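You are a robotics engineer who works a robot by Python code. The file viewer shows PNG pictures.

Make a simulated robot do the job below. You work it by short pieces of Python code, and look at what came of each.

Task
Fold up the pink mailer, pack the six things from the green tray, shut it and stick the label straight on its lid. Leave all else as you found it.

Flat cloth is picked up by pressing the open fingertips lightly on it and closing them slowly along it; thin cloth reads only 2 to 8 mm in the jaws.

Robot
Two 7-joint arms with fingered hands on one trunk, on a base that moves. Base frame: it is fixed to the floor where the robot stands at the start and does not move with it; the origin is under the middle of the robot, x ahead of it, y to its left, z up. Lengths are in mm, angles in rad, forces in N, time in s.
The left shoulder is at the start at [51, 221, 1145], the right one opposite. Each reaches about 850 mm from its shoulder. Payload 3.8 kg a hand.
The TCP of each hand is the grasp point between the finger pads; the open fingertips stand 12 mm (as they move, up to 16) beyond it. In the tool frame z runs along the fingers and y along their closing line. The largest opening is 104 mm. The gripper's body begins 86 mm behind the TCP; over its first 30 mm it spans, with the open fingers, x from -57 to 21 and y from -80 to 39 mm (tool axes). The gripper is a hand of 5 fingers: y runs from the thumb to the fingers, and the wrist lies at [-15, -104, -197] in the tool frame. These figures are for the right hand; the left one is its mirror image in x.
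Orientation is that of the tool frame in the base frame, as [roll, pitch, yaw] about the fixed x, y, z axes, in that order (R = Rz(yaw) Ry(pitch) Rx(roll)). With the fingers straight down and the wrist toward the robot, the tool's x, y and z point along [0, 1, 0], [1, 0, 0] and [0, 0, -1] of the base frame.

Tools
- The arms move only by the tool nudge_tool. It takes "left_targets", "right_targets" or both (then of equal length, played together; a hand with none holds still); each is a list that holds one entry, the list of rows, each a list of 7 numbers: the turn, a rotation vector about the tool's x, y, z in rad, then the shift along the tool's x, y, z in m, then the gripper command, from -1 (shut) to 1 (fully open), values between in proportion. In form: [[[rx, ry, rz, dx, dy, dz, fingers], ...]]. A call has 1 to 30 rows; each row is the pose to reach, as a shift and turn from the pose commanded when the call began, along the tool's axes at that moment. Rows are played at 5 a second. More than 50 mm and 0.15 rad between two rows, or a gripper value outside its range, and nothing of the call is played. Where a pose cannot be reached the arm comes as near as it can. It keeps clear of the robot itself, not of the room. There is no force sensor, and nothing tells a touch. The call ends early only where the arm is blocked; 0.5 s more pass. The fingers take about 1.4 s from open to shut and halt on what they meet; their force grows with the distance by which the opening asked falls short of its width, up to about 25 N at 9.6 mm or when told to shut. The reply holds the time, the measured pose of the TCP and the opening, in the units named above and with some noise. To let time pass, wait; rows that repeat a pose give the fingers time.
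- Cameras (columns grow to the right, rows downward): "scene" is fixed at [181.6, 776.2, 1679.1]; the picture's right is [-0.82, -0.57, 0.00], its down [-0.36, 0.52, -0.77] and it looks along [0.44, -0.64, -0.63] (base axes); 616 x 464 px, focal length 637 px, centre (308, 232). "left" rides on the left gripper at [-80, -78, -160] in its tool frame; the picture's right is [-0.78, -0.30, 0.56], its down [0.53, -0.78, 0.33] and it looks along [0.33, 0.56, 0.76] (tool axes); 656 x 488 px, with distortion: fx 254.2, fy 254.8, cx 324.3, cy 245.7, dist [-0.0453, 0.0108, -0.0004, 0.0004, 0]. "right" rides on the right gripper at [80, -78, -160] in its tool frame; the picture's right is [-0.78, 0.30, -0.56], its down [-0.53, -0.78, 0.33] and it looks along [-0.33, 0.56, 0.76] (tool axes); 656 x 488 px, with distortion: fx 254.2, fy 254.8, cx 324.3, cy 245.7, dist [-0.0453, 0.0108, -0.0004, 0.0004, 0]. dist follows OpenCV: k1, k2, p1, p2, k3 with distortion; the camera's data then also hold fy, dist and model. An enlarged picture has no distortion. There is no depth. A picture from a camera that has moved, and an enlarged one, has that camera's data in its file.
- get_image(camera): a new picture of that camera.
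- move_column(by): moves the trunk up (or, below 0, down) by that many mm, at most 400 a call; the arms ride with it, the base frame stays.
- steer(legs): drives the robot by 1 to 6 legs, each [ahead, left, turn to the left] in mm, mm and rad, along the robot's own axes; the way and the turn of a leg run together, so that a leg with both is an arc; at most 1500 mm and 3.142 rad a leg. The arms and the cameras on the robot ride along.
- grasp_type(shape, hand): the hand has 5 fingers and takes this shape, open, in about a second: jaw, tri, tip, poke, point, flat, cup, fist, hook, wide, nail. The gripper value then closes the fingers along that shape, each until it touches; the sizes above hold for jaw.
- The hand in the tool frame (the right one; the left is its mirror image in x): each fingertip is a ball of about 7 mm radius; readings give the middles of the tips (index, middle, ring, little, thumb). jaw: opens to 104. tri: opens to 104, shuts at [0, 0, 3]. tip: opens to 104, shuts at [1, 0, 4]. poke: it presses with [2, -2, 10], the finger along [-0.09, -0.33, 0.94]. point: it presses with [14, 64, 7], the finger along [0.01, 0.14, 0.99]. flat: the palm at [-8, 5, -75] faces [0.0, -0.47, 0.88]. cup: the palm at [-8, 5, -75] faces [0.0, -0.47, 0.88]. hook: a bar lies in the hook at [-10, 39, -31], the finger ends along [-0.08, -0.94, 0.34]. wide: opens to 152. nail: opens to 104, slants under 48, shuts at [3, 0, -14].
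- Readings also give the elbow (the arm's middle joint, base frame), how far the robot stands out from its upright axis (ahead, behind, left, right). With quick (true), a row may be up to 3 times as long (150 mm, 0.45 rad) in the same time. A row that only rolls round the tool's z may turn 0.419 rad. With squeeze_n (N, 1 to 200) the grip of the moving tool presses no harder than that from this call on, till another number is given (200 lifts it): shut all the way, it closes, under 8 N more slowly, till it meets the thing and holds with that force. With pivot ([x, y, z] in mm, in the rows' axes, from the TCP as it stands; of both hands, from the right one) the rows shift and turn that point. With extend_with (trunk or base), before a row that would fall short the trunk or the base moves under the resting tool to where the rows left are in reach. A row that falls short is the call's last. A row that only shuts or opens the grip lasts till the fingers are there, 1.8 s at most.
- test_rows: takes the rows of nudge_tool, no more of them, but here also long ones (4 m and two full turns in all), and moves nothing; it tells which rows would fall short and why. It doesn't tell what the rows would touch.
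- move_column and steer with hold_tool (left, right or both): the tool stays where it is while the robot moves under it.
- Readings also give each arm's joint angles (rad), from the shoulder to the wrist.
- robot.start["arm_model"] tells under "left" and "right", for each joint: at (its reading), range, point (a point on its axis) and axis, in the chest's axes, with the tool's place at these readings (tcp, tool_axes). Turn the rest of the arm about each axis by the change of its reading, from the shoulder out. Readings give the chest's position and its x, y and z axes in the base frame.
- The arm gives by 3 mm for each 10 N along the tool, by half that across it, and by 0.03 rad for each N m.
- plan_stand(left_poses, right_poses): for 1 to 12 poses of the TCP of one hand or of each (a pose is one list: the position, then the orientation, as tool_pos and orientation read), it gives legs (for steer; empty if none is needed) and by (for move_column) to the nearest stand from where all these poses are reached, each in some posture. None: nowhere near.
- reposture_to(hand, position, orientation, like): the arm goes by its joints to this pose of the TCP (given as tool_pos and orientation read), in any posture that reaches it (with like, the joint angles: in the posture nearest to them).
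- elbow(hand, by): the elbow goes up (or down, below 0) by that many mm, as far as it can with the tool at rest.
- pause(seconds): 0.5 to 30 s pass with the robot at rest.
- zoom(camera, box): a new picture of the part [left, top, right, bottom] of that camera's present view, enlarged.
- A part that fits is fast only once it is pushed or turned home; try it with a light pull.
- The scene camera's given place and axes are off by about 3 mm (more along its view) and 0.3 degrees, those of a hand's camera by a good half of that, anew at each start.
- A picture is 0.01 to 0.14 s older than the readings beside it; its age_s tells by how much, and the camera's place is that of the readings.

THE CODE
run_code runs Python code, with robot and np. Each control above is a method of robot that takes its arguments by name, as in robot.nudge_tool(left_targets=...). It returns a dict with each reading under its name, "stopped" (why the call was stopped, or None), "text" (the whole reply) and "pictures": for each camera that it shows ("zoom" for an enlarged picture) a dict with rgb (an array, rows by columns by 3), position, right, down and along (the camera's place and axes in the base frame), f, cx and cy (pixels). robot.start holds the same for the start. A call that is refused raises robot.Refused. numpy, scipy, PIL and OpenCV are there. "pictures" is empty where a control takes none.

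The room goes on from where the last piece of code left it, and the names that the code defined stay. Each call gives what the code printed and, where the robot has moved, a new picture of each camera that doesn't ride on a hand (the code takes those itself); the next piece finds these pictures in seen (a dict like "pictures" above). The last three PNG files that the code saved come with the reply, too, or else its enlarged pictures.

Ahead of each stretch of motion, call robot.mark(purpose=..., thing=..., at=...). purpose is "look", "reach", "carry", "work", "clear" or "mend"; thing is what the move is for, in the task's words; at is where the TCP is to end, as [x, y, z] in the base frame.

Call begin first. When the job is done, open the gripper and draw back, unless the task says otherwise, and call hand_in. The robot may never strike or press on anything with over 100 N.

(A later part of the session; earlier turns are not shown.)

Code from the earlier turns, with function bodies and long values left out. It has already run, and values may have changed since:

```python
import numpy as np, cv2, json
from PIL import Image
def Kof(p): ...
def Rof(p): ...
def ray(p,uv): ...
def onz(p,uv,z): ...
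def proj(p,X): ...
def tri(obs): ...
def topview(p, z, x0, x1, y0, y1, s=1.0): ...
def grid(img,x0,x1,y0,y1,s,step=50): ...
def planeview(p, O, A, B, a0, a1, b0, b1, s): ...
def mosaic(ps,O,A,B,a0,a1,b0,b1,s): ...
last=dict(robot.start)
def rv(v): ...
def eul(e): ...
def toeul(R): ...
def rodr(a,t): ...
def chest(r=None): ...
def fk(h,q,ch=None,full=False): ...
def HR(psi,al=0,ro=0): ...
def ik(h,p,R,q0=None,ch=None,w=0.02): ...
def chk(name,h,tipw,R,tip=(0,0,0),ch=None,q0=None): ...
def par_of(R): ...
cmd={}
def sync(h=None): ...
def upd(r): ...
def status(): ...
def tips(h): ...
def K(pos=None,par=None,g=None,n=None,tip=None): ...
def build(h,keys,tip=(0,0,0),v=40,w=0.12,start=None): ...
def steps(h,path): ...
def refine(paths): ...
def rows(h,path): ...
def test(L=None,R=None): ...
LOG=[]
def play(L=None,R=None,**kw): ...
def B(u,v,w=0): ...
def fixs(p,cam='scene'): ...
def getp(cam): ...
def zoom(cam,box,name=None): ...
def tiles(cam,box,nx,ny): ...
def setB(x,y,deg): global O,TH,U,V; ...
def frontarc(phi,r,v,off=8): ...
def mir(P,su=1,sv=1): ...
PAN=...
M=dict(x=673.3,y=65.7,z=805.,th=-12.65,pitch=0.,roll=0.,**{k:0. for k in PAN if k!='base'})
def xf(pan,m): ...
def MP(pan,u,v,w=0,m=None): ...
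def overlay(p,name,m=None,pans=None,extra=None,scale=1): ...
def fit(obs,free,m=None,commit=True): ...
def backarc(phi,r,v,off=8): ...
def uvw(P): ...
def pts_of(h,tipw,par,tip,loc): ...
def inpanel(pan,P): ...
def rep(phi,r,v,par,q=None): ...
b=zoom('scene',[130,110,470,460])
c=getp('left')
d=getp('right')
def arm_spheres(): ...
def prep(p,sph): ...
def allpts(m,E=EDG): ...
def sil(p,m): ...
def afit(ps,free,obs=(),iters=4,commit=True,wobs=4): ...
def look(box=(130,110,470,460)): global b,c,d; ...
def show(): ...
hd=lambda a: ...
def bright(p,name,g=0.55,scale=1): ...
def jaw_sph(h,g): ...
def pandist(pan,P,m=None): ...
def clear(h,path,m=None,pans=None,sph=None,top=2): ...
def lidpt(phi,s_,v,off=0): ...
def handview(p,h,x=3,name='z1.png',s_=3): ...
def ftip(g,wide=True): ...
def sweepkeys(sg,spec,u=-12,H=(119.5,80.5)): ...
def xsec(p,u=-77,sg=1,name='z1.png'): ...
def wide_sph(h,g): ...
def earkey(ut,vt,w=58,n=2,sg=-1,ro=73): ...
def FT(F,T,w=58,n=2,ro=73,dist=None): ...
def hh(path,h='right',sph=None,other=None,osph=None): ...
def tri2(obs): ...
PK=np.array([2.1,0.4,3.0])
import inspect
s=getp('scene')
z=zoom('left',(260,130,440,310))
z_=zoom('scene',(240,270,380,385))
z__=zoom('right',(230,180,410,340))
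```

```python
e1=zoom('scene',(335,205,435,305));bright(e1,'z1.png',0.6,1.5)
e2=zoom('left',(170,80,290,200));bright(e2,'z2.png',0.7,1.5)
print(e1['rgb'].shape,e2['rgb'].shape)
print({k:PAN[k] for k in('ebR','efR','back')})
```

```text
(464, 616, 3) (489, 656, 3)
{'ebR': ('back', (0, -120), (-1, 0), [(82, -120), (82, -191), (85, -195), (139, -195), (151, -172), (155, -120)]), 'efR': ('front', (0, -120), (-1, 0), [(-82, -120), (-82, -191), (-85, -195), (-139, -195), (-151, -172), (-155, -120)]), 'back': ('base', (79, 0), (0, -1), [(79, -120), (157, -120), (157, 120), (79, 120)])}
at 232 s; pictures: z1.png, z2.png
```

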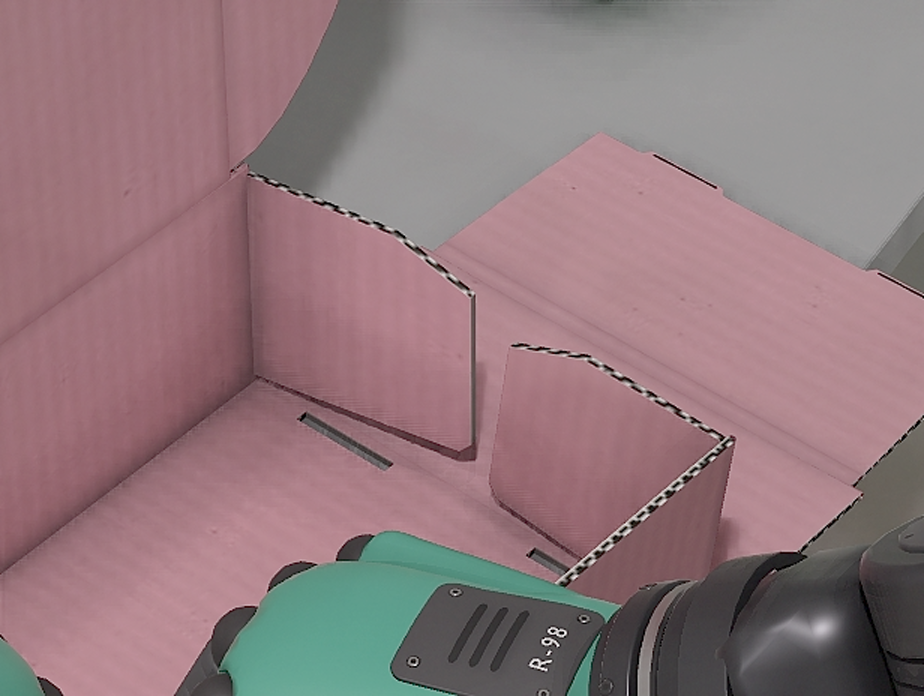

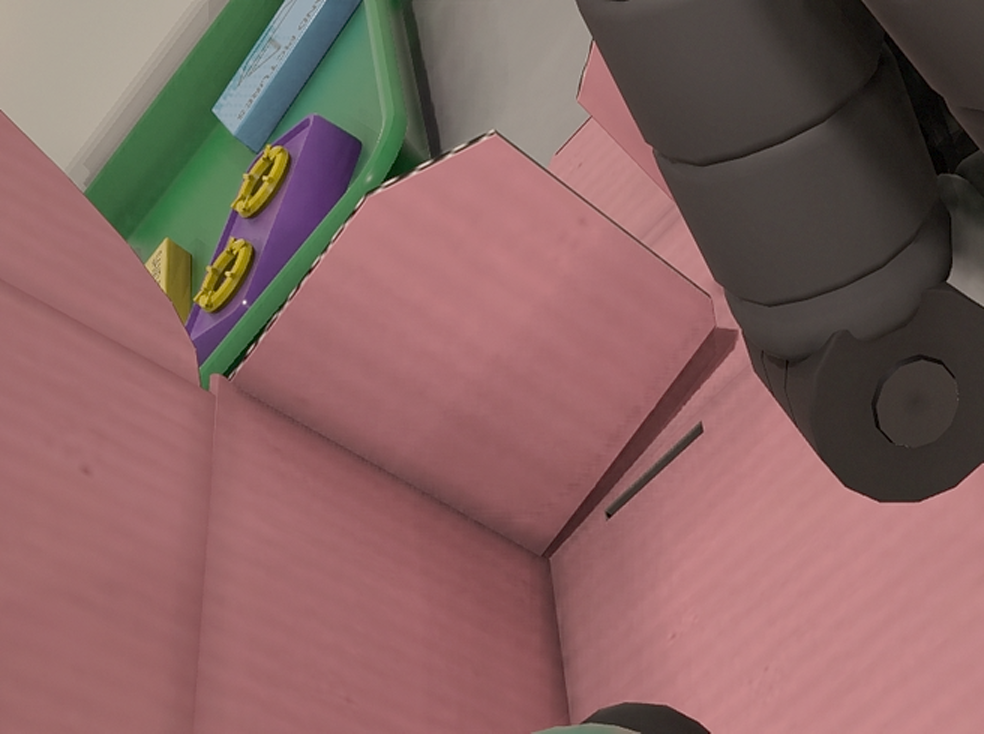

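```python
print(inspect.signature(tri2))
for nm,a_,b_ in [('hinge top',(248,173),(228,377)),('mid',(395,232),(365,197)),('far top',(473,294),(493,133)),('far bot',(472,445),(712,297)),('hinge bot',(256,377),(545,557)),('slot a',(300,417),(608,517)),('slot b',(390,465),(702,426))]:
    r=tri2([(e1,(np.array(a_)+.5)/1.5-.5),(e2,(np.array(b_)+.5)/1.5-.5)])
    P=r[0] if isinstance(r,tuple) else r
    print(nm,uvw(P).round(1),r[1] if isinstance(r,tuple) else '')
```

```text
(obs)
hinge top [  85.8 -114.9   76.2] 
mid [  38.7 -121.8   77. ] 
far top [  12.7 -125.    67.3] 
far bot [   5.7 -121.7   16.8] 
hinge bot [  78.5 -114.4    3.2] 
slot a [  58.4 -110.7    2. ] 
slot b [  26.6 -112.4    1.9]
at 232 s; pictures: none, as the robot has not moved
```

```python
TH=M['th']
pR=build('right',[K(B(-93,101,70),n=1),K(B(-88,85,104),n=1),K(B(-25,-15,118),(TH+8,20,0),n=4),K(B(46,-121,97),(TH,20,0),n=4)],tip=PK)
test(None,pR)
hh(pR,sph=jaw_sph)
robot.mark(purpose='reach',thing='back wall ear of the pink mailer',at=list(map(float,pR[-1]['p'])))
play(None,pR)
look();
z=zoom('left',(260,130,440,310));bright(z,'z1.png',0.7,1.2)
bright(d,'z2.png',0.8,1.5)
e1=zoom('scene',(335,180,455,300));bright(e1,'z3.png',0.6,1.5)
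print(uvw(tips('right')).round(1))
```

```text
10 rows; every row is in reach
right fingertips at the last pose, as now bent (base frame): [[617.0, -77.0, 904.0], [596.0, -86.0, 949.0], [588.0, -101.0, 956.0], [582.0, -113.0, 961.0], [601.0, -72.0, 944.0]]
0 3 f1tip f0kn | 1 13 f0tip palm1 | 2 28 f0tip palm1 | 3 52 f0tip palm1 | 4 77 f0tip f1kn | 5 102 f0tip f2kn | 6 128 f0tip f3kn | 7 155 f0tip f3kn | 8 170 cam palm1 | 9 173 cam palm1 | 
NOTE ["right joints allow a turn about the tool's z of: [1.047, -4.712]"]
left pos [602.2 172.7 813.9] par [-96.1   0.2   0.3] dev [-2.3  0.7  5.9] [-0.004 -0.005 -0.002] open 11.6 q [ 0.71  0.76 -0.63  1.73  1.5  -1.45 -1.09]
right pos [616.2 -80.5 906.5] par [-8.5 20.1  0.1] dev [-2.7 -0.7  1.8] [ 0.001 -0.002  0.001] open 0.0 q [ 0.73  0.7  -0.97  2.36 -0.04 -1.68  1.21]
[[  43.7 -122.1   98.7]
 [  22.  -133.8  144.3]
 [  16.7 -148.7  151. ]
 [  12.9 -161.6  155.6]
 [  25.1 -118.8  138.8]]
at 235 s; pictures: scene, z1.png, z2.png, z3.png
```

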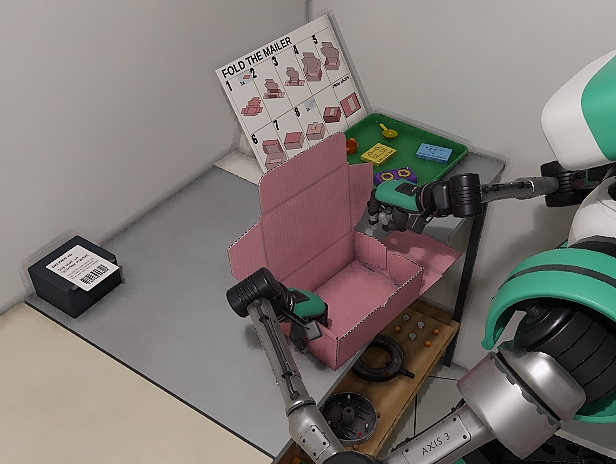

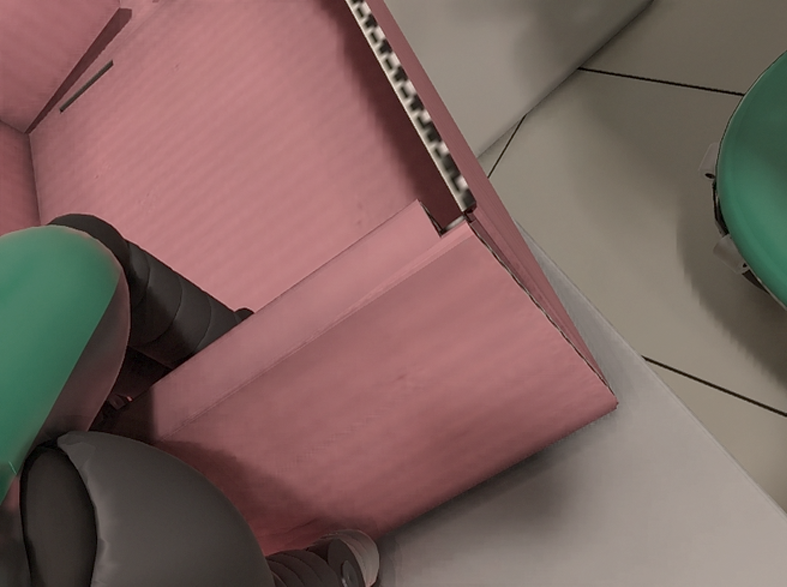

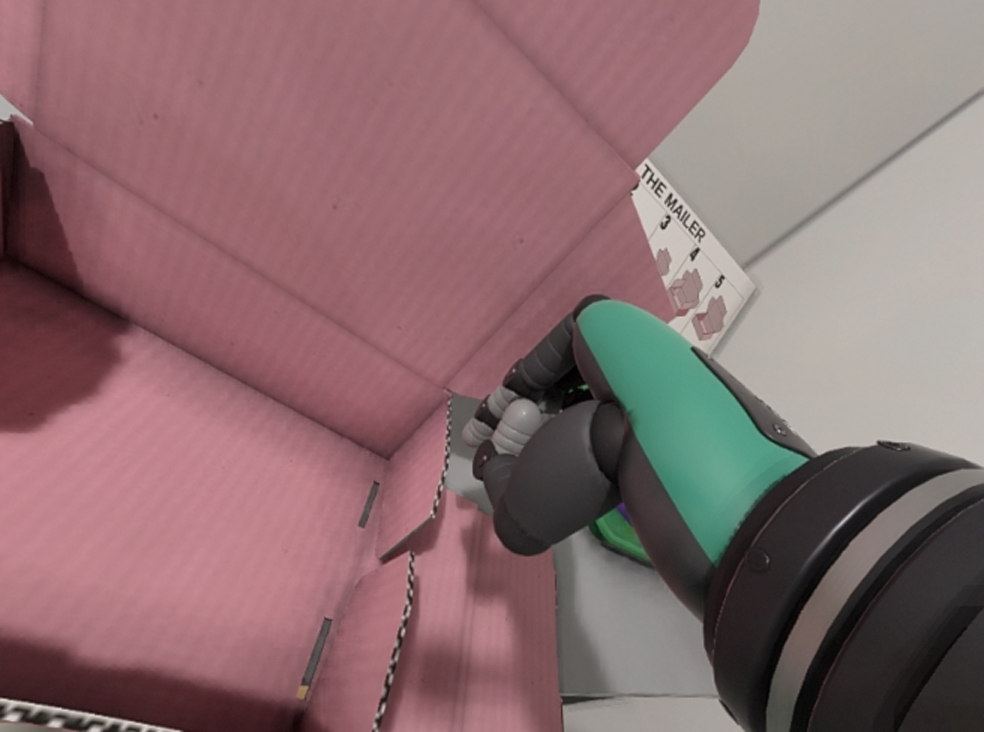

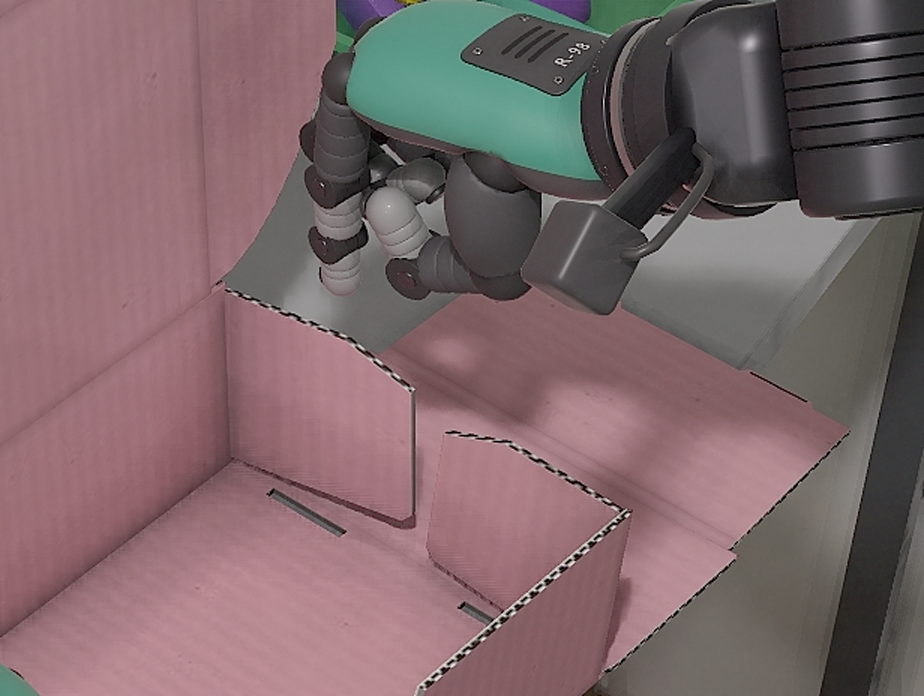

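```python
e3=zoom('right',(230,240,350,400));bright(e3,'z1.png',0.7,1.5);print(e3['rgb'].shape)
e2=zoom('left',(170,60,290,200));bright(e2,'z2.png',0.7,1.5);print(e2['rgb'].shape)
```

```text
(489, 656, 3)
(489, 656, 3)
at 235 s; pictures: z1.png, z2.png
```

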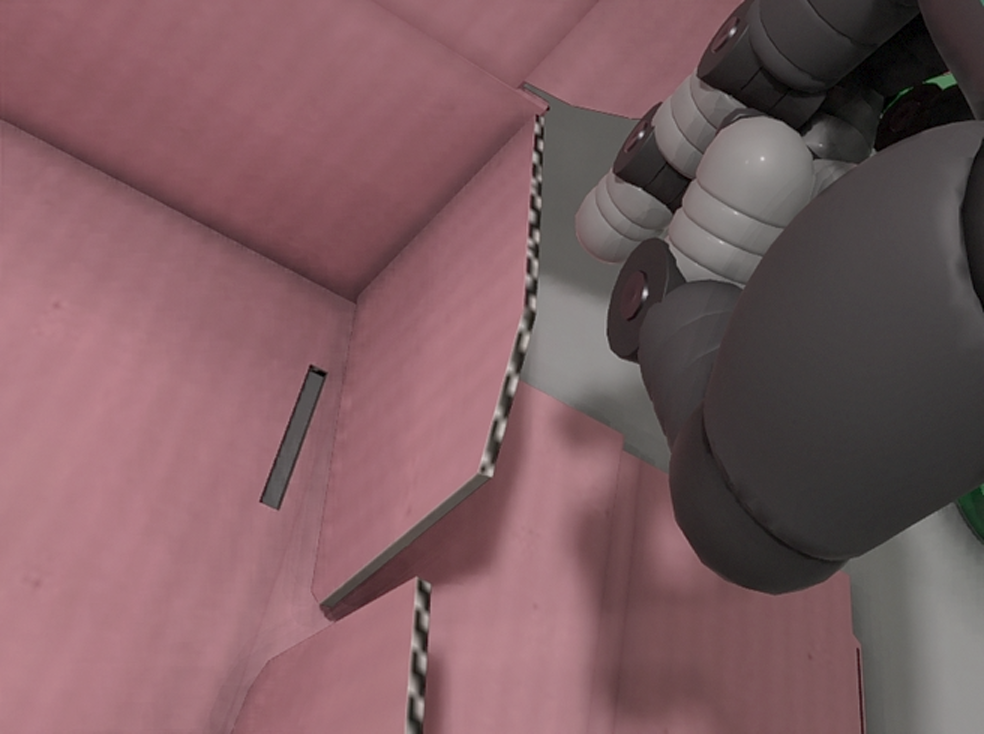

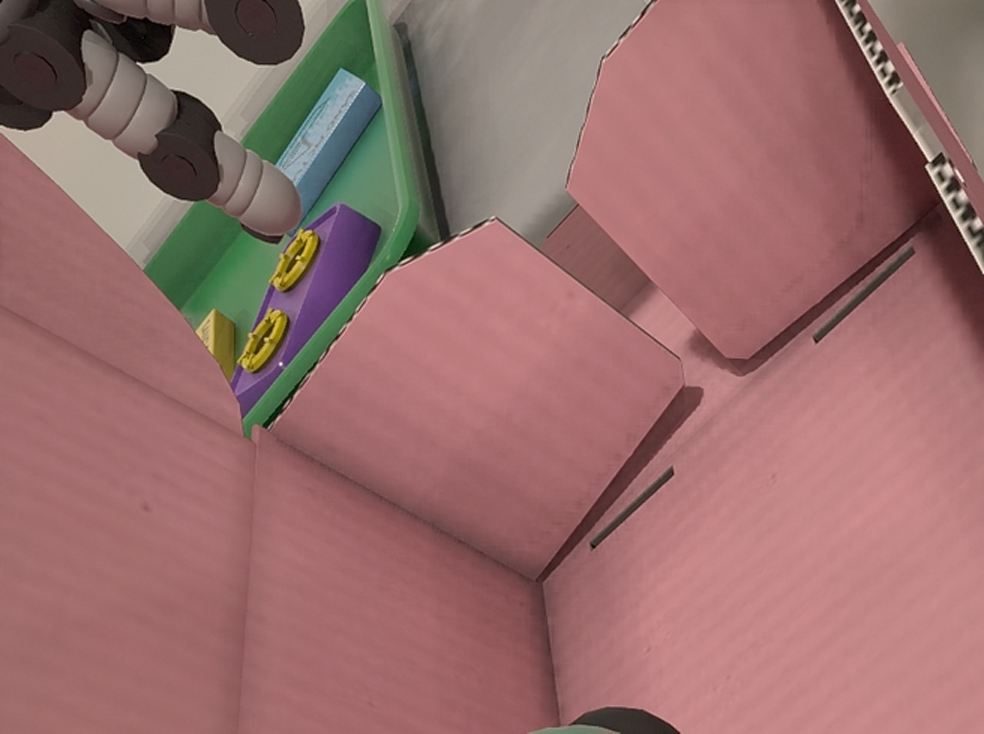

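```python
def T3(*obs,s=1.5):
    return tri2([(p,(np.array(px)+.5)/s-.5) for p,px in obs])
for nm,a_,b_,c_ in [('hinge top',(226,289),(268,428),(539,115)),('mid',(347,339),(386,271),(528,316)),('far top',(413,389),(495,219),(486,473)),('slot a',(271,491),(592,547),(318,371)),('slot b',(342,534),(672,470),(269,506)),('corner',(231,457),(542,581),(356,303))]:
    print(nm,uvw(T3((e1,a_),(e2,b_),(e3,c_))).round(1),uvw(T3((e2,b_),(e3,c_))).round(1),uvw(T3((e1,a_),(e3,c_))).round(1))
print('tip',uvw(T3((e1,(340,277)),(e2,(271,207)),(e3,(607,229)))).round(1),uvw(tips('right')[0]).round(1))
```

```text
hinge top [  86.7 -116.2   75.6] [  86.1 -116.4   75.8] [  88.6 -117.1   74.2]
mid [  38.7 -122.4   76.9] [  38.2 -122.8   77. ] [  41.8 -124.7   73.6]
far top [  13.6 -126.1   67. ] [  13.4 -126.3   67. ] [  14.9 -126.8   66.1]
slot a [  60.2 -114.     0.3] [  59.9 -114.2    0.5] [  61.6 -114.6   -1. ]
slot b [  28.  -113.6    0.9] [  27.7 -114.1    1.2] [  30.1 -115.    -1.9]
corner [  80.  -116.7    1.6] [  79.2 -116.8    1.8] [  81.8 -117.4    0.3]
tip [  43.5 -121.7  100.7] [  43.7 -122.1   98.7]
at 235 s; pictures: none, as the robot has not moved
```

```python
pR=build('right',[K(B(48.5,-120.5,82),n=2),K(B(43,-120.6,77.5),n=2),K(B(35,-120.8,74),n=3)],tip=PK)
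robot.mark(purpose='work',thing='back wall of the pink mailer',at=list(map(float,pR[-1]['p'])))
play(None,pR)
look();
e2=zoom('left',(170,60,290,200));bright(e2,'z1.png',0.7,1.2)
e3=zoom('right',(230,240,350,400));bright(e3,'z2.png',0.7,1.2)
Image.fromarray(cv2.resize(b['rgb'],None,fx=1.5,fy=1.5)).save('z3.png')
print(uvw(tips('right')).round(1))
```

```text
NOTE ["right joints allow a turn about the tool's z of: [1.047, -4.712]"]
left pos [602.1 172.7 813.9] par [-96.2   0.2   0.3] dev [-2.4  0.7  5.9] [-0.004 -0.005 -0.004] open 11.3 q [ 0.7   0.76 -0.63  1.74  1.5  -1.44 -1.09]
right pos [606.9 -78.5 884. ] par [-8.8 20.1  0. ] dev [-1.2 -0.5  2.3] [-0.    -0.002 -0.004] open 0.0 q [ 0.68  0.71 -1.01  2.36 -0.12 -1.66  1.24]
[[  35.4 -121.6   76.4]
 [  12.4 -133.1  121.8]
 [   7.  -147.9  128.5]
 [   3.1 -160.8  133.1]
 [  15.6 -118.1  116.2]]
at 237 s; pictures: scene, z1.png, z2.png, z3.png
```

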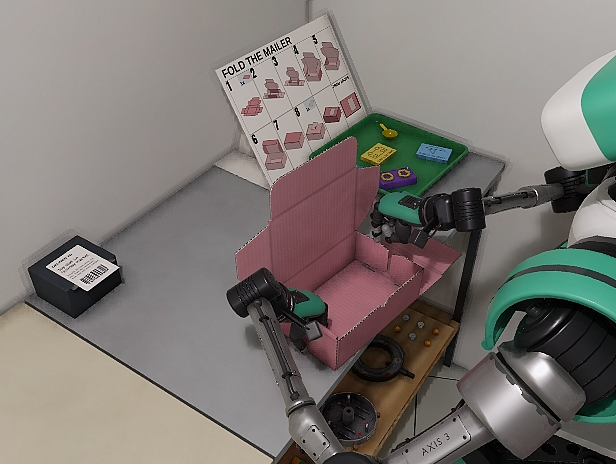

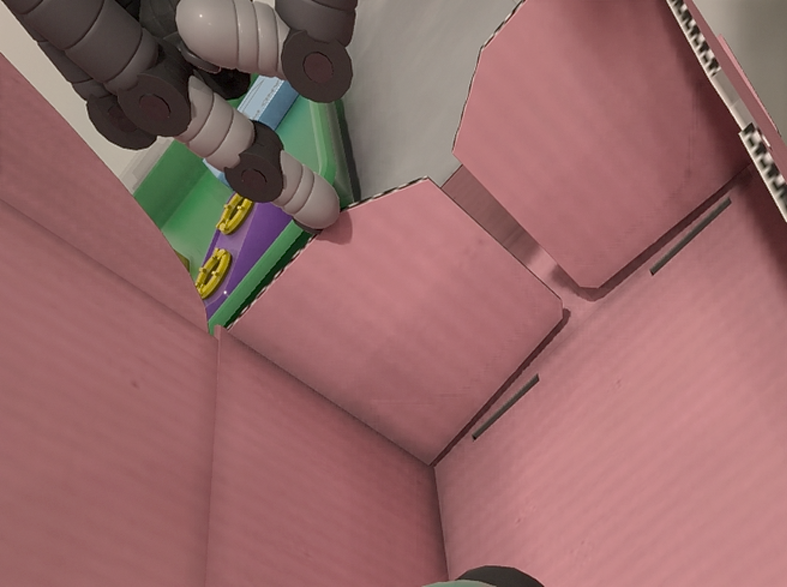

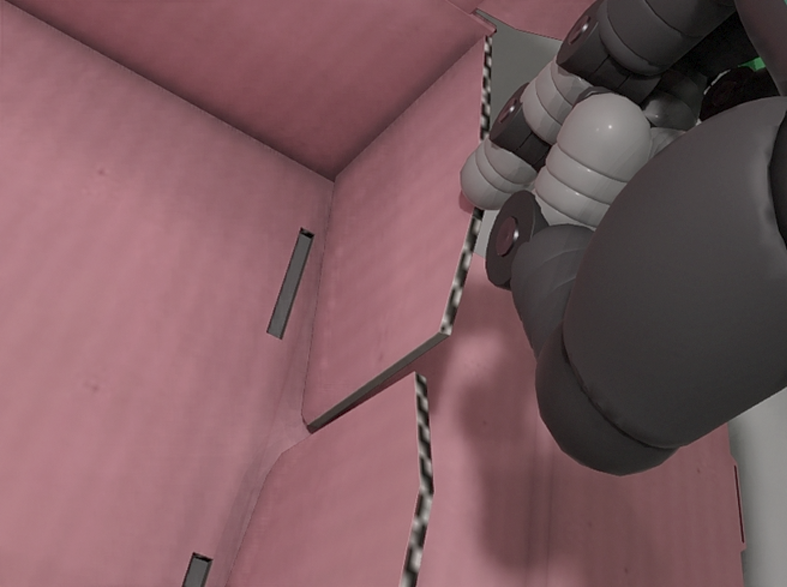

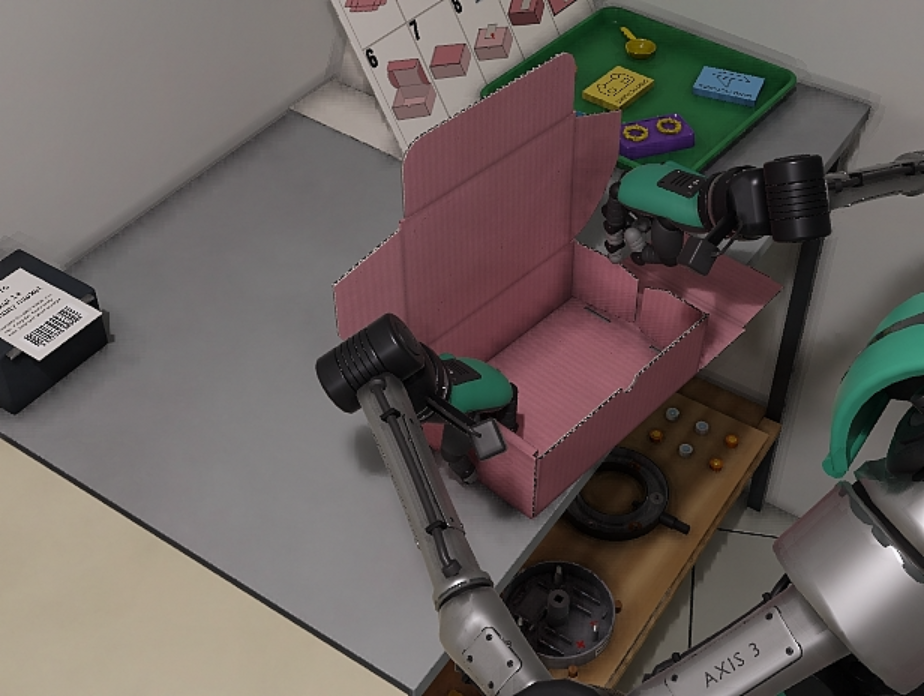

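```python
print('hinge top',uvw(T3((e2,(227,330)),(e3,(488,37)),s=1.2)).round(1),'corner',uvw(T3((e2,(434,465)),(e3,(333,181)),s=1.2)).round(1))
M.update(front=89,back=89)
afit([b,c,d],['front','back','lid','tuck'])
z=zoom('left',(260,130,440,310));bright(z,'z1.png',0.7,1.2)
show()
```

```text
hinge top [  79.1 -115.5   76. ] corner [  77.7 -114.8    3.1]
{'front': 92.5, 'back': 87.4, 'lid': 1.7, 'tuck': 3.6} pts [163, 158, 31] median 1.62
at 237 s; pictures: z1.png, z2.png, z3.png
```

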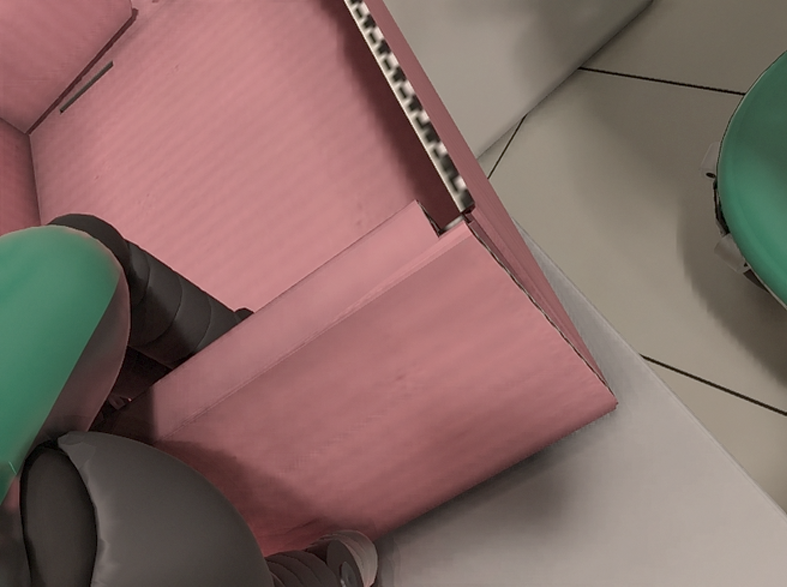

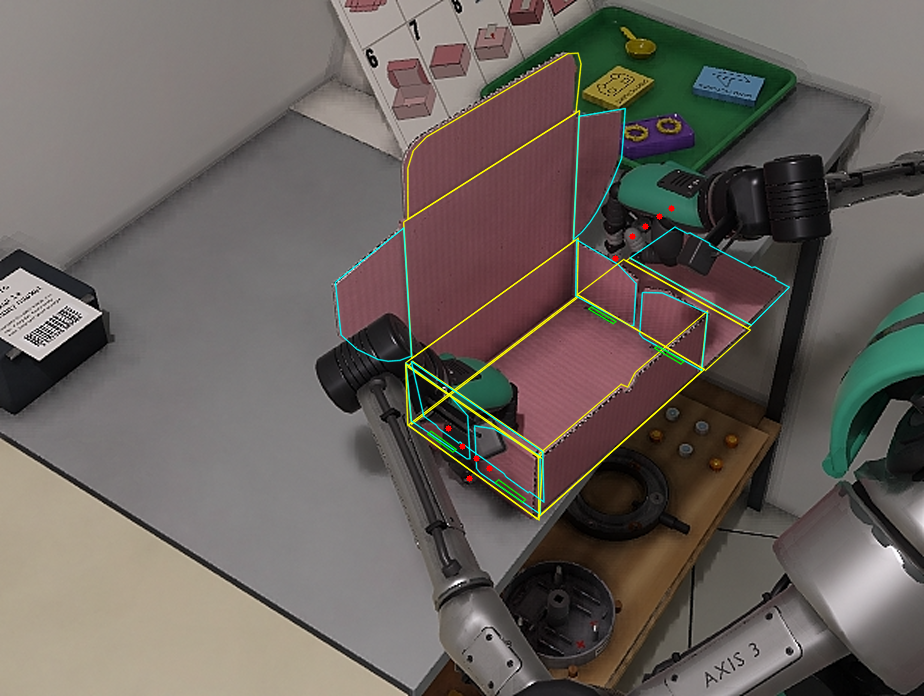

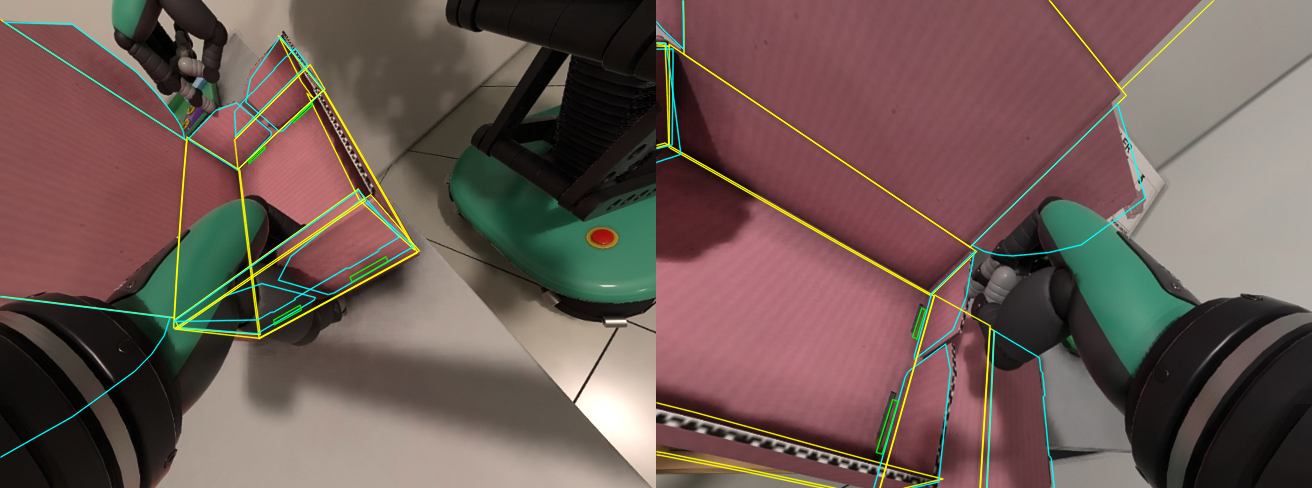

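```python
pR=build('right',[K(B(35,-120.8,74),n=2),K(B(30,-115,100),n=2),K(B(-45,0,122),(TH+10,25,0),n=4),K(B(-62,105,112),(TH+18,28,0),n=3),K(B(-58,122.5,98),n=2)],tip=PK)
pL=[dict(cmd['left']) for _ in pR]
test(pL,pR)
robot.mark(purpose='reach',thing='top of the left wall of the pink mailer',at=list(map(float,pR[-1]['p'])))
play(pL,pR,squeeze_n=18)
look();afit([b,c,d],['front','back','lid','tuck'])
e2=zoom('left',(260,130,440,310));bright(e2,'z1.png',0.7,1.5)
e1=zoom('scene',(240,270,380,385));bright(e1,'z2.png',0.6,1.5)
e3=zoom('right',(230,220,370,360));bright(e3,'z3.png',0.7,1.5)
print(uvw(tips('right')).round(1))
```

```text
13 rows; every row is in reach
left fingertips at the last pose, as now bent (base frame): [[594.0, 163.0, 806.0], [611.0, 160.0, 806.0], [628.0, 158.0, 809.0], [643.0, 157.0, 821.0], [603.0, 182.0, 807.0]]
right fingertips at the last pose, as now bent (base frame): [[553.0, 178.0, 905.0], [527.0, 162.0, 947.0], [523.0, 146.0, 952.0], [521.0, 133.0, 957.0], [528.0, 178.0, 942.0]]
NOTE ["left joints allow a turn about the tool's z of: [2.269, -1.047]", "right joints allow a turn about the tool's z of: [0.698, -4.712]"]
left pos [601.8 171.5 812.9] par [-96.2   0.3   0.3] dev [-2.7 -0.5  4.9] [-0.006 -0.004 -0.004] open 9.2 q [ 0.71  0.75 -0.63  1.73  1.5  -1.45 -1.09]
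right pos [551.7 176.4 907. ] par [ 9.1 28.2  0. ] dev [-0.7  0.5  1.5] [ 0.001 -0.004 -0.007] open 0.0 q [ 0.86  0.04 -1.41  2.   -0.38 -1.73  1.22]
{'front': -125.9, 'back': 88.1, 'lid': -0.9, 'tuck': 6.3} pts [149, 106, 152] median 2.24
[[-58.7 122.5  99.9]
 [-81.6 103.4 141.6]
 [-83.   87.3 147.4]
 [-83.3  73.7 151.5]
 [-82.4 118.9 136.5]]
at 240 s; pictures: scene, z1.png, z2.png, z3.png
```

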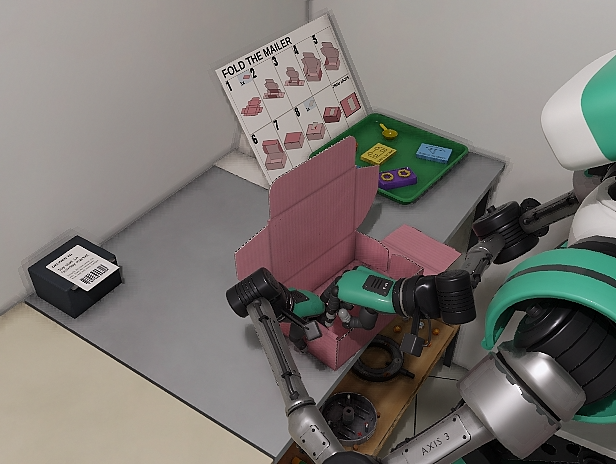

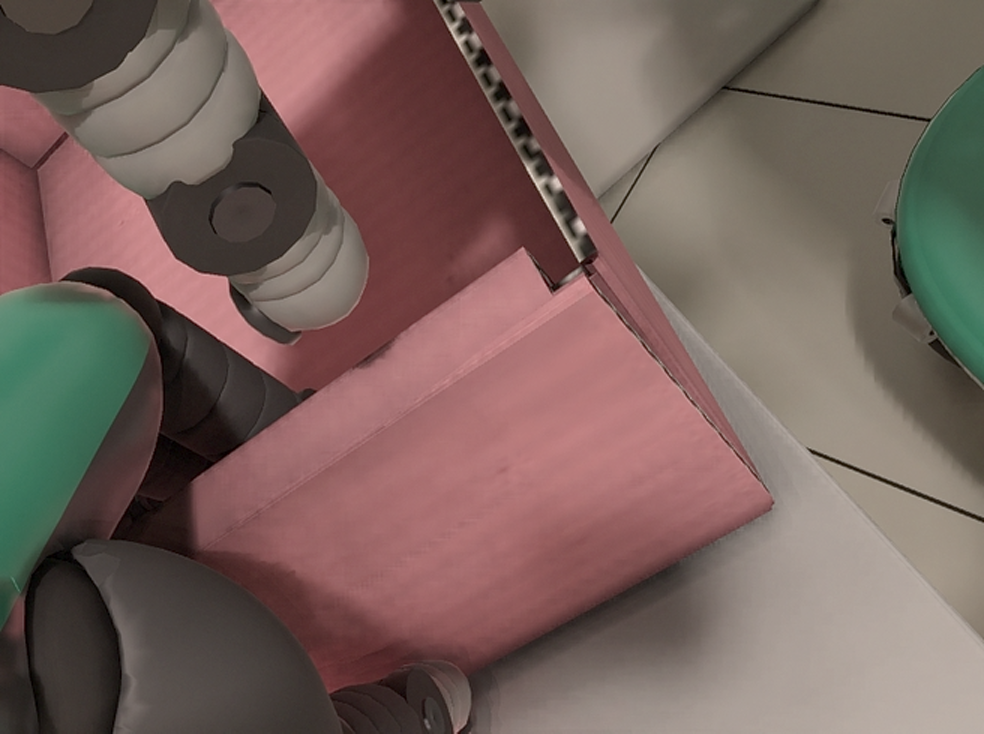

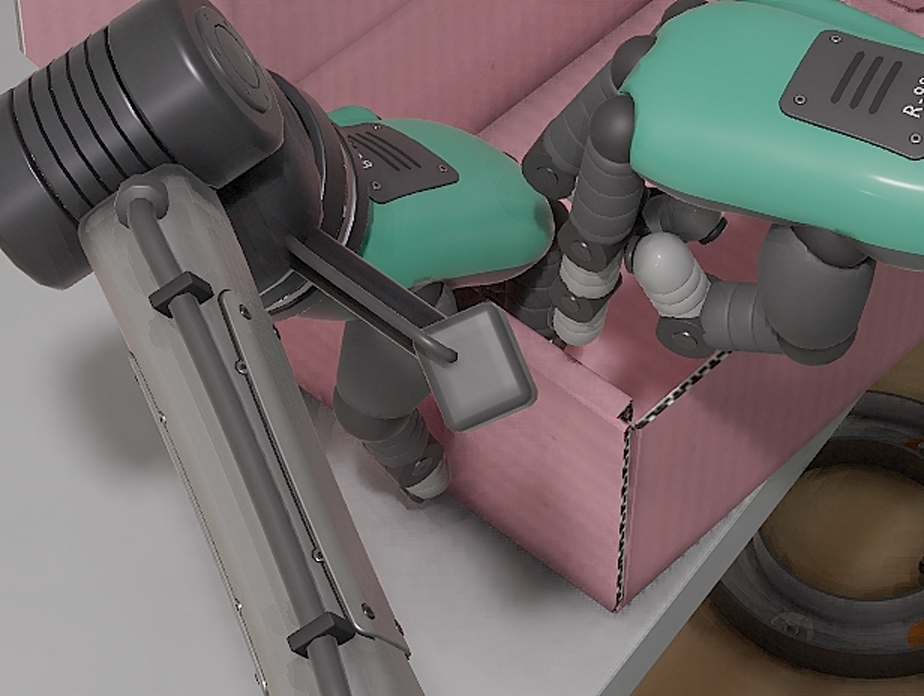

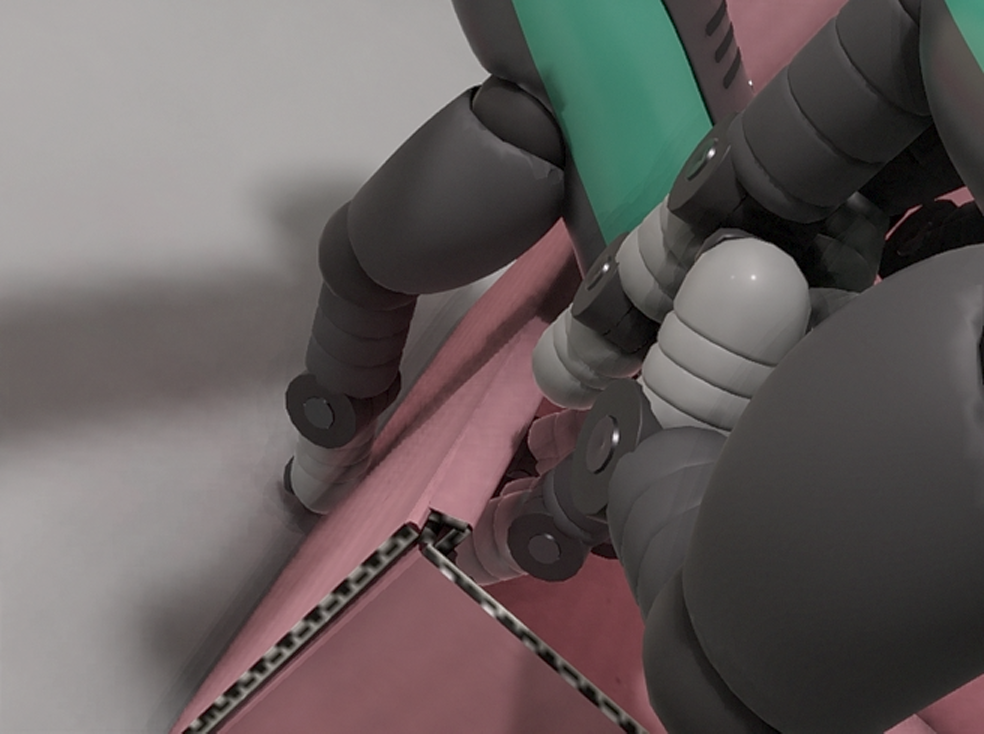

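```python
M['front']=90
for nm,a_,b_,c_ in [('spine in',(631,399),(525,248),(471,526)),('spine out',(617,419),(552,291),(431,510)),('outer top',(627,424),(591,278),(412,527))]:
    print(nm,uvw(T3((e1,a_),(e2,b_),(e3,c_))).round(1),uvw(T3((e2,b_),(e3,c_))).round(1))
print(uvw(tips('left')).round(1))
```

```text
spine in [-75.6 118.9  81.2] [-76.8 118.5  81.4]
spine out [-75.8 124.5  78.6] [-76.9 124.   79. ]
outer top [-79.9 125.2  78.5] [-81.2 125.   78.3]
[[-14.3 113.3   5.1]
 [  2.4 113.2   4.9]
 [ 18.6 112.6   8.3]
 [ 32.8 114.1  20. ]
 [-10.4 133.4   5.6]]
at 240 s; pictures: none, as the robot has not moved
```

```python
pR=build('right',[K(B(-57,119.8,87),n=2),K(B(-57,119.8,75),n=4),K(n=1)],tip=PK)
robot.mark(purpose='work',thing='left inner wall of the pink mailer',at=list(map(float,pR[-1]['p'])))
play(None,pR)
e2=zoom('left',(260,130,440,310));bright(e2,'z1.png',0.7,1.5)
e1=zoom('scene',(240,270,380,385));bright(e1,'z2.png',0.6,1.5)
e3=zoom('right',(230,220,370,360));bright(e3,'z3.png',0.7,1.5)
print(uvw(tips('right')).round(1));print(uvw(tips('left')).round(1));print(LOG[-1])
```

```text
NOTE ["right joints allow a turn about the tool's z of: [0.698, -4.712]"]
left pos [601.6 171.4 812.9] par [-96.2   0.2   0.3] dev [-2.9 -0.6  4.9] [-0.004 -0.005 -0.004] open 9.2 q [ 0.71  0.75 -0.63  1.73  1.5  -1.45 -1.09]
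right pos [551.6 172.7 889.6] par [ 9.2 28.7  0.4] dev [-1.4 -0.4  7.1] [ 0.009 -0.011 -0.005] open 0.0 q [ 0.86  0.07 -1.45  1.98 -0.39 -1.69  1.26]
[[-57.  120.4  81.8]
 [-81.3  99.3 123.9]
 [-82.7  83.2 129.6]
 [-83.1  69.5 133.5]
 [-82.2 114.8 118.9]]
[[-14.5 113.2   5.1]
 [  2.2 113.1   4.9]
 [ 18.4 112.4   8.3]
 [ 33.5 114.8  19.8]
 [-10.6 133.3   5.7]]
clock: 241.7
left_tool_pos: [601.6, 171.4, 812.9]
left_orientation: [3.138, -0.005, -0.109]
left_opening: 9.2
left_shape: wide
left_fingertips: [[-5.2, 9.4, 2.8], [11.5, 10.2, 3.1], [27.7, 11.5, -0.2], [42.9, 9.8, -11.7], [-0.5, -10.5, 2.2]]
left_joint angles: [0.707, 0.754, -0.634, 1.73, 1.496, -1.447, -1.087]
left_elbow: [344.4, 433.6, 969.2]
right_tool_pos: [551.6, 172.7, 889.6]
right_orientation: [2.641, -0.007, 1.731]
right_opening: 0.0
right_shape: poke
right_fingertips: [[2.8, 1.6, 4.1], [-9.6, -4.1, -47.1], [-24.5, -6.8, -55.2], [-37.4, -8.8, -60.9], [5.4, -3.1, -40.8]]
right_joint angles: [0.855, 0.07, -1.449, 1.984, -0.394, -1.691, 1.264]
right_elbow: [397.5, -188.5, 922.3]
right joints allow a turn about the tool's z of: [0.698, -4.712]
trunk travel left (down, up): [-223.0, 233.0]
robot x, y, heading: [150.8, 25.5, -0.003]
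stands out: [529.0, 343.0, 488.0, 325.0]
chest position: [160.8, 24.0, 1150.3]
chest axes: [[0.9899, 0.0, -0.1415], [0.0, 1.0, 0.0006], [0.1415, -0.0006, 0.9899]]
at 242 s; pictures: scene, z1.png, z2.png, z3.png
```

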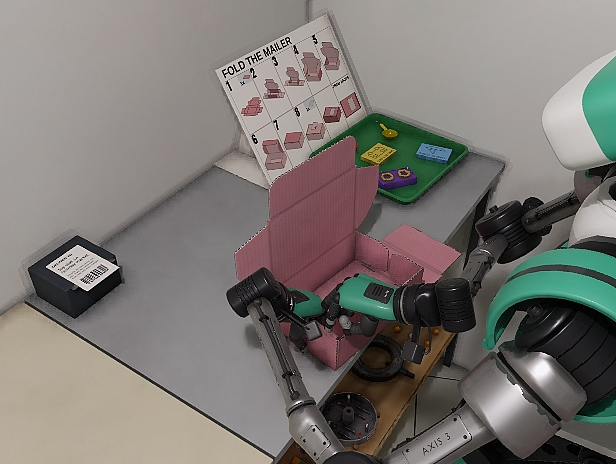

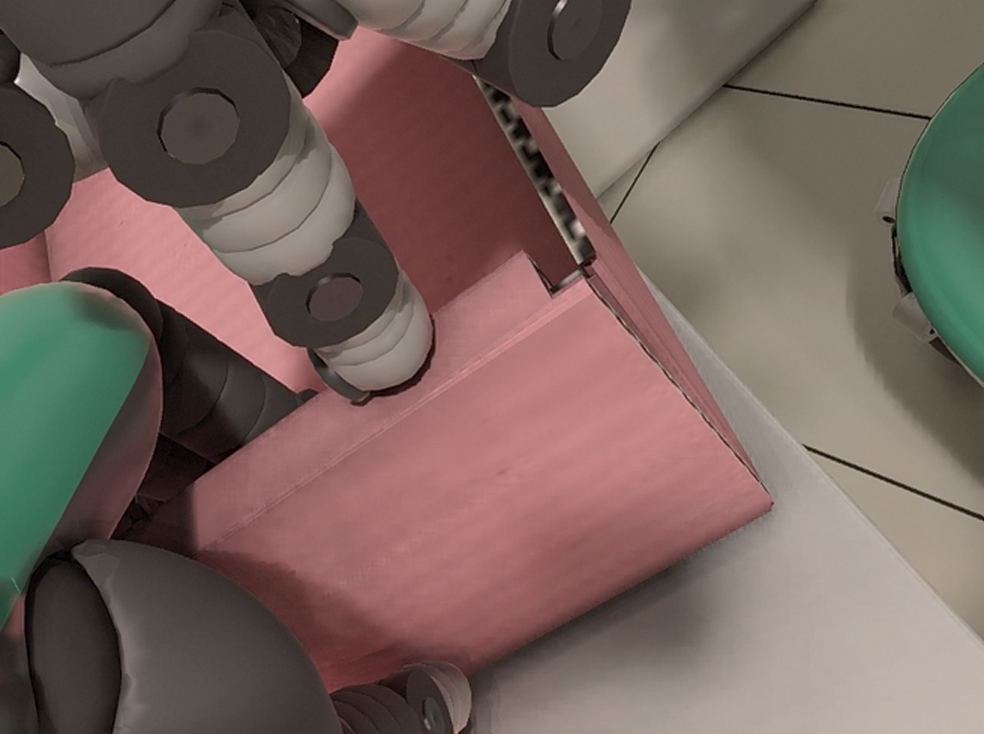

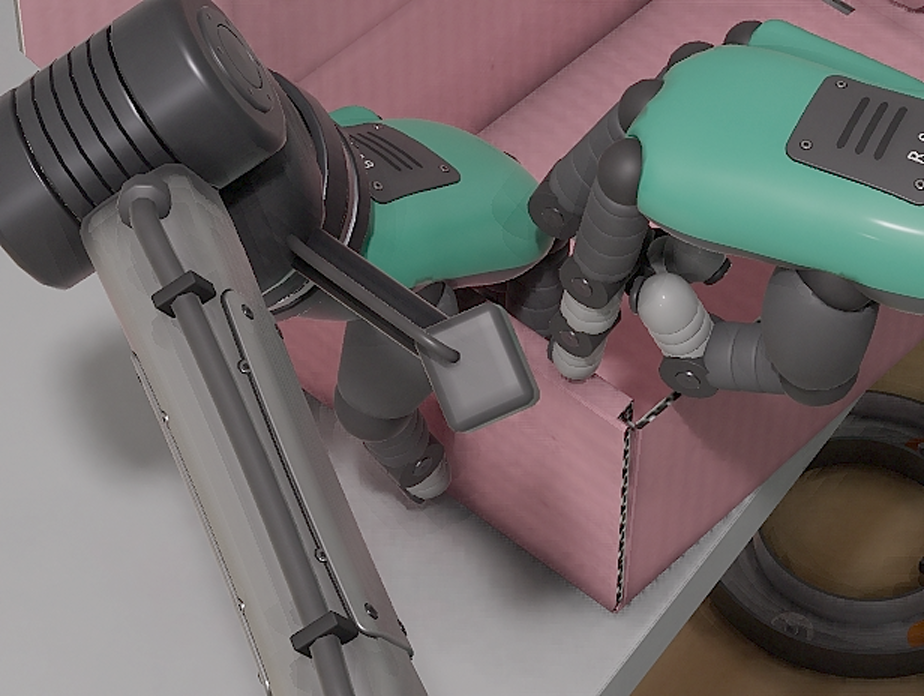

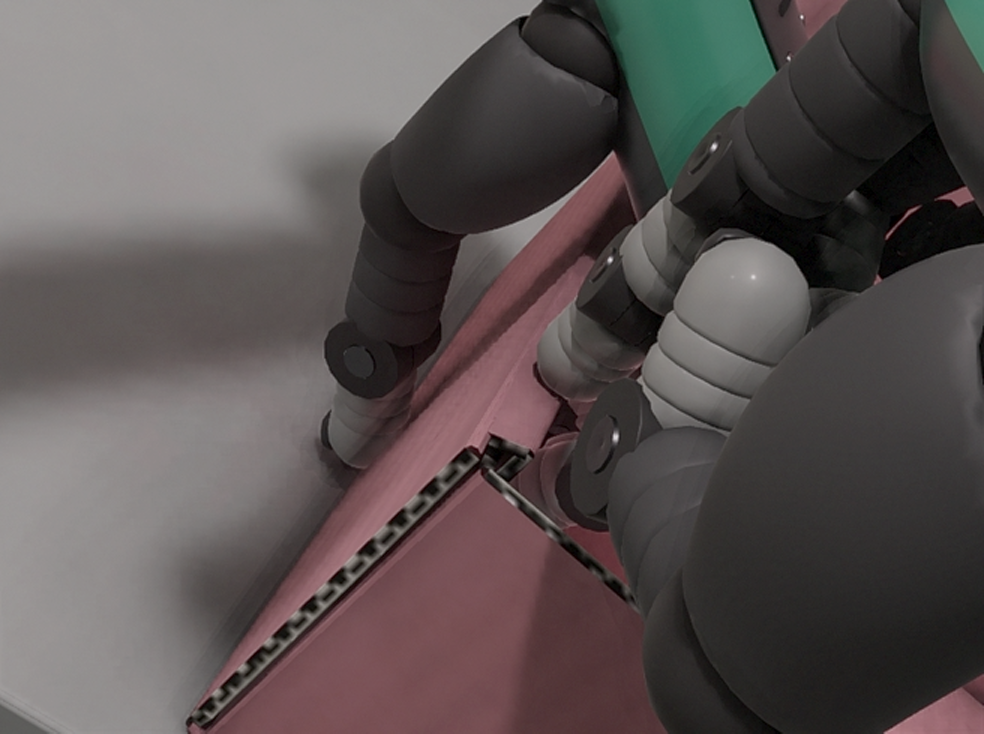

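```python
pR=build('right',[K(B(-57,119.8,71),n=3),K(n=3)],tip=PK)
pL=[dict(cmd['left']) for _ in pR]
play(pL,pR,squeeze_n=5)
e2=zoom('left',(260,130,440,310));bright(e2,'z1.png',0.7,1.5)
e1=zoom('scene',(240,270,380,385));bright(e1,'z2.png',0.6,1.5)
e3=zoom('right',(230,220,370,360));bright(e3,'z3.png',0.7,1.5)
print(uvw(tips('right')).round(1));print(uvw(tips('left')).round(1))
```

```text
NOTE ["left joints allow a turn about the tool's z of: [2.269, -1.047]", "right joints allow a turn about the tool's z of: [0.698, -4.712]"]
left pos [601.  170.9 814. ] par [-96.2   0.2   0.4] dev [-3.5 -1.1  6. ] [-0.004 -0.007 -0.003] open 11.3 q [ 0.7   0.75 -0.64  1.73  1.49 -1.44 -1.09]
right pos [552.6 173.7 890.1] par [ 9.1 28.9  0.5] dev [-0.4  0.6 11.6] [ 0.011 -0.014 -0.006] open 0.0 q [ 0.85  0.07 -1.45  1.98 -0.4  -1.68  1.27]
[[-57.1 119.9  83.2]
 [-80.6 100.4 124.3]
 [-82.1  84.2 129.9]
 [-82.4  70.5 133.8]
 [-81.4 115.9 119.4]]
[[-15.  112.6   6.2]
 [  1.5 111.4   6.3]
 [ 18.3 112.6   8.4]
 [ 33.  114.2  21. ]
 [-10.6 133.3   6.9]]
at 243 s; pictures: scene, z1.png, z2.png, z3.png
```

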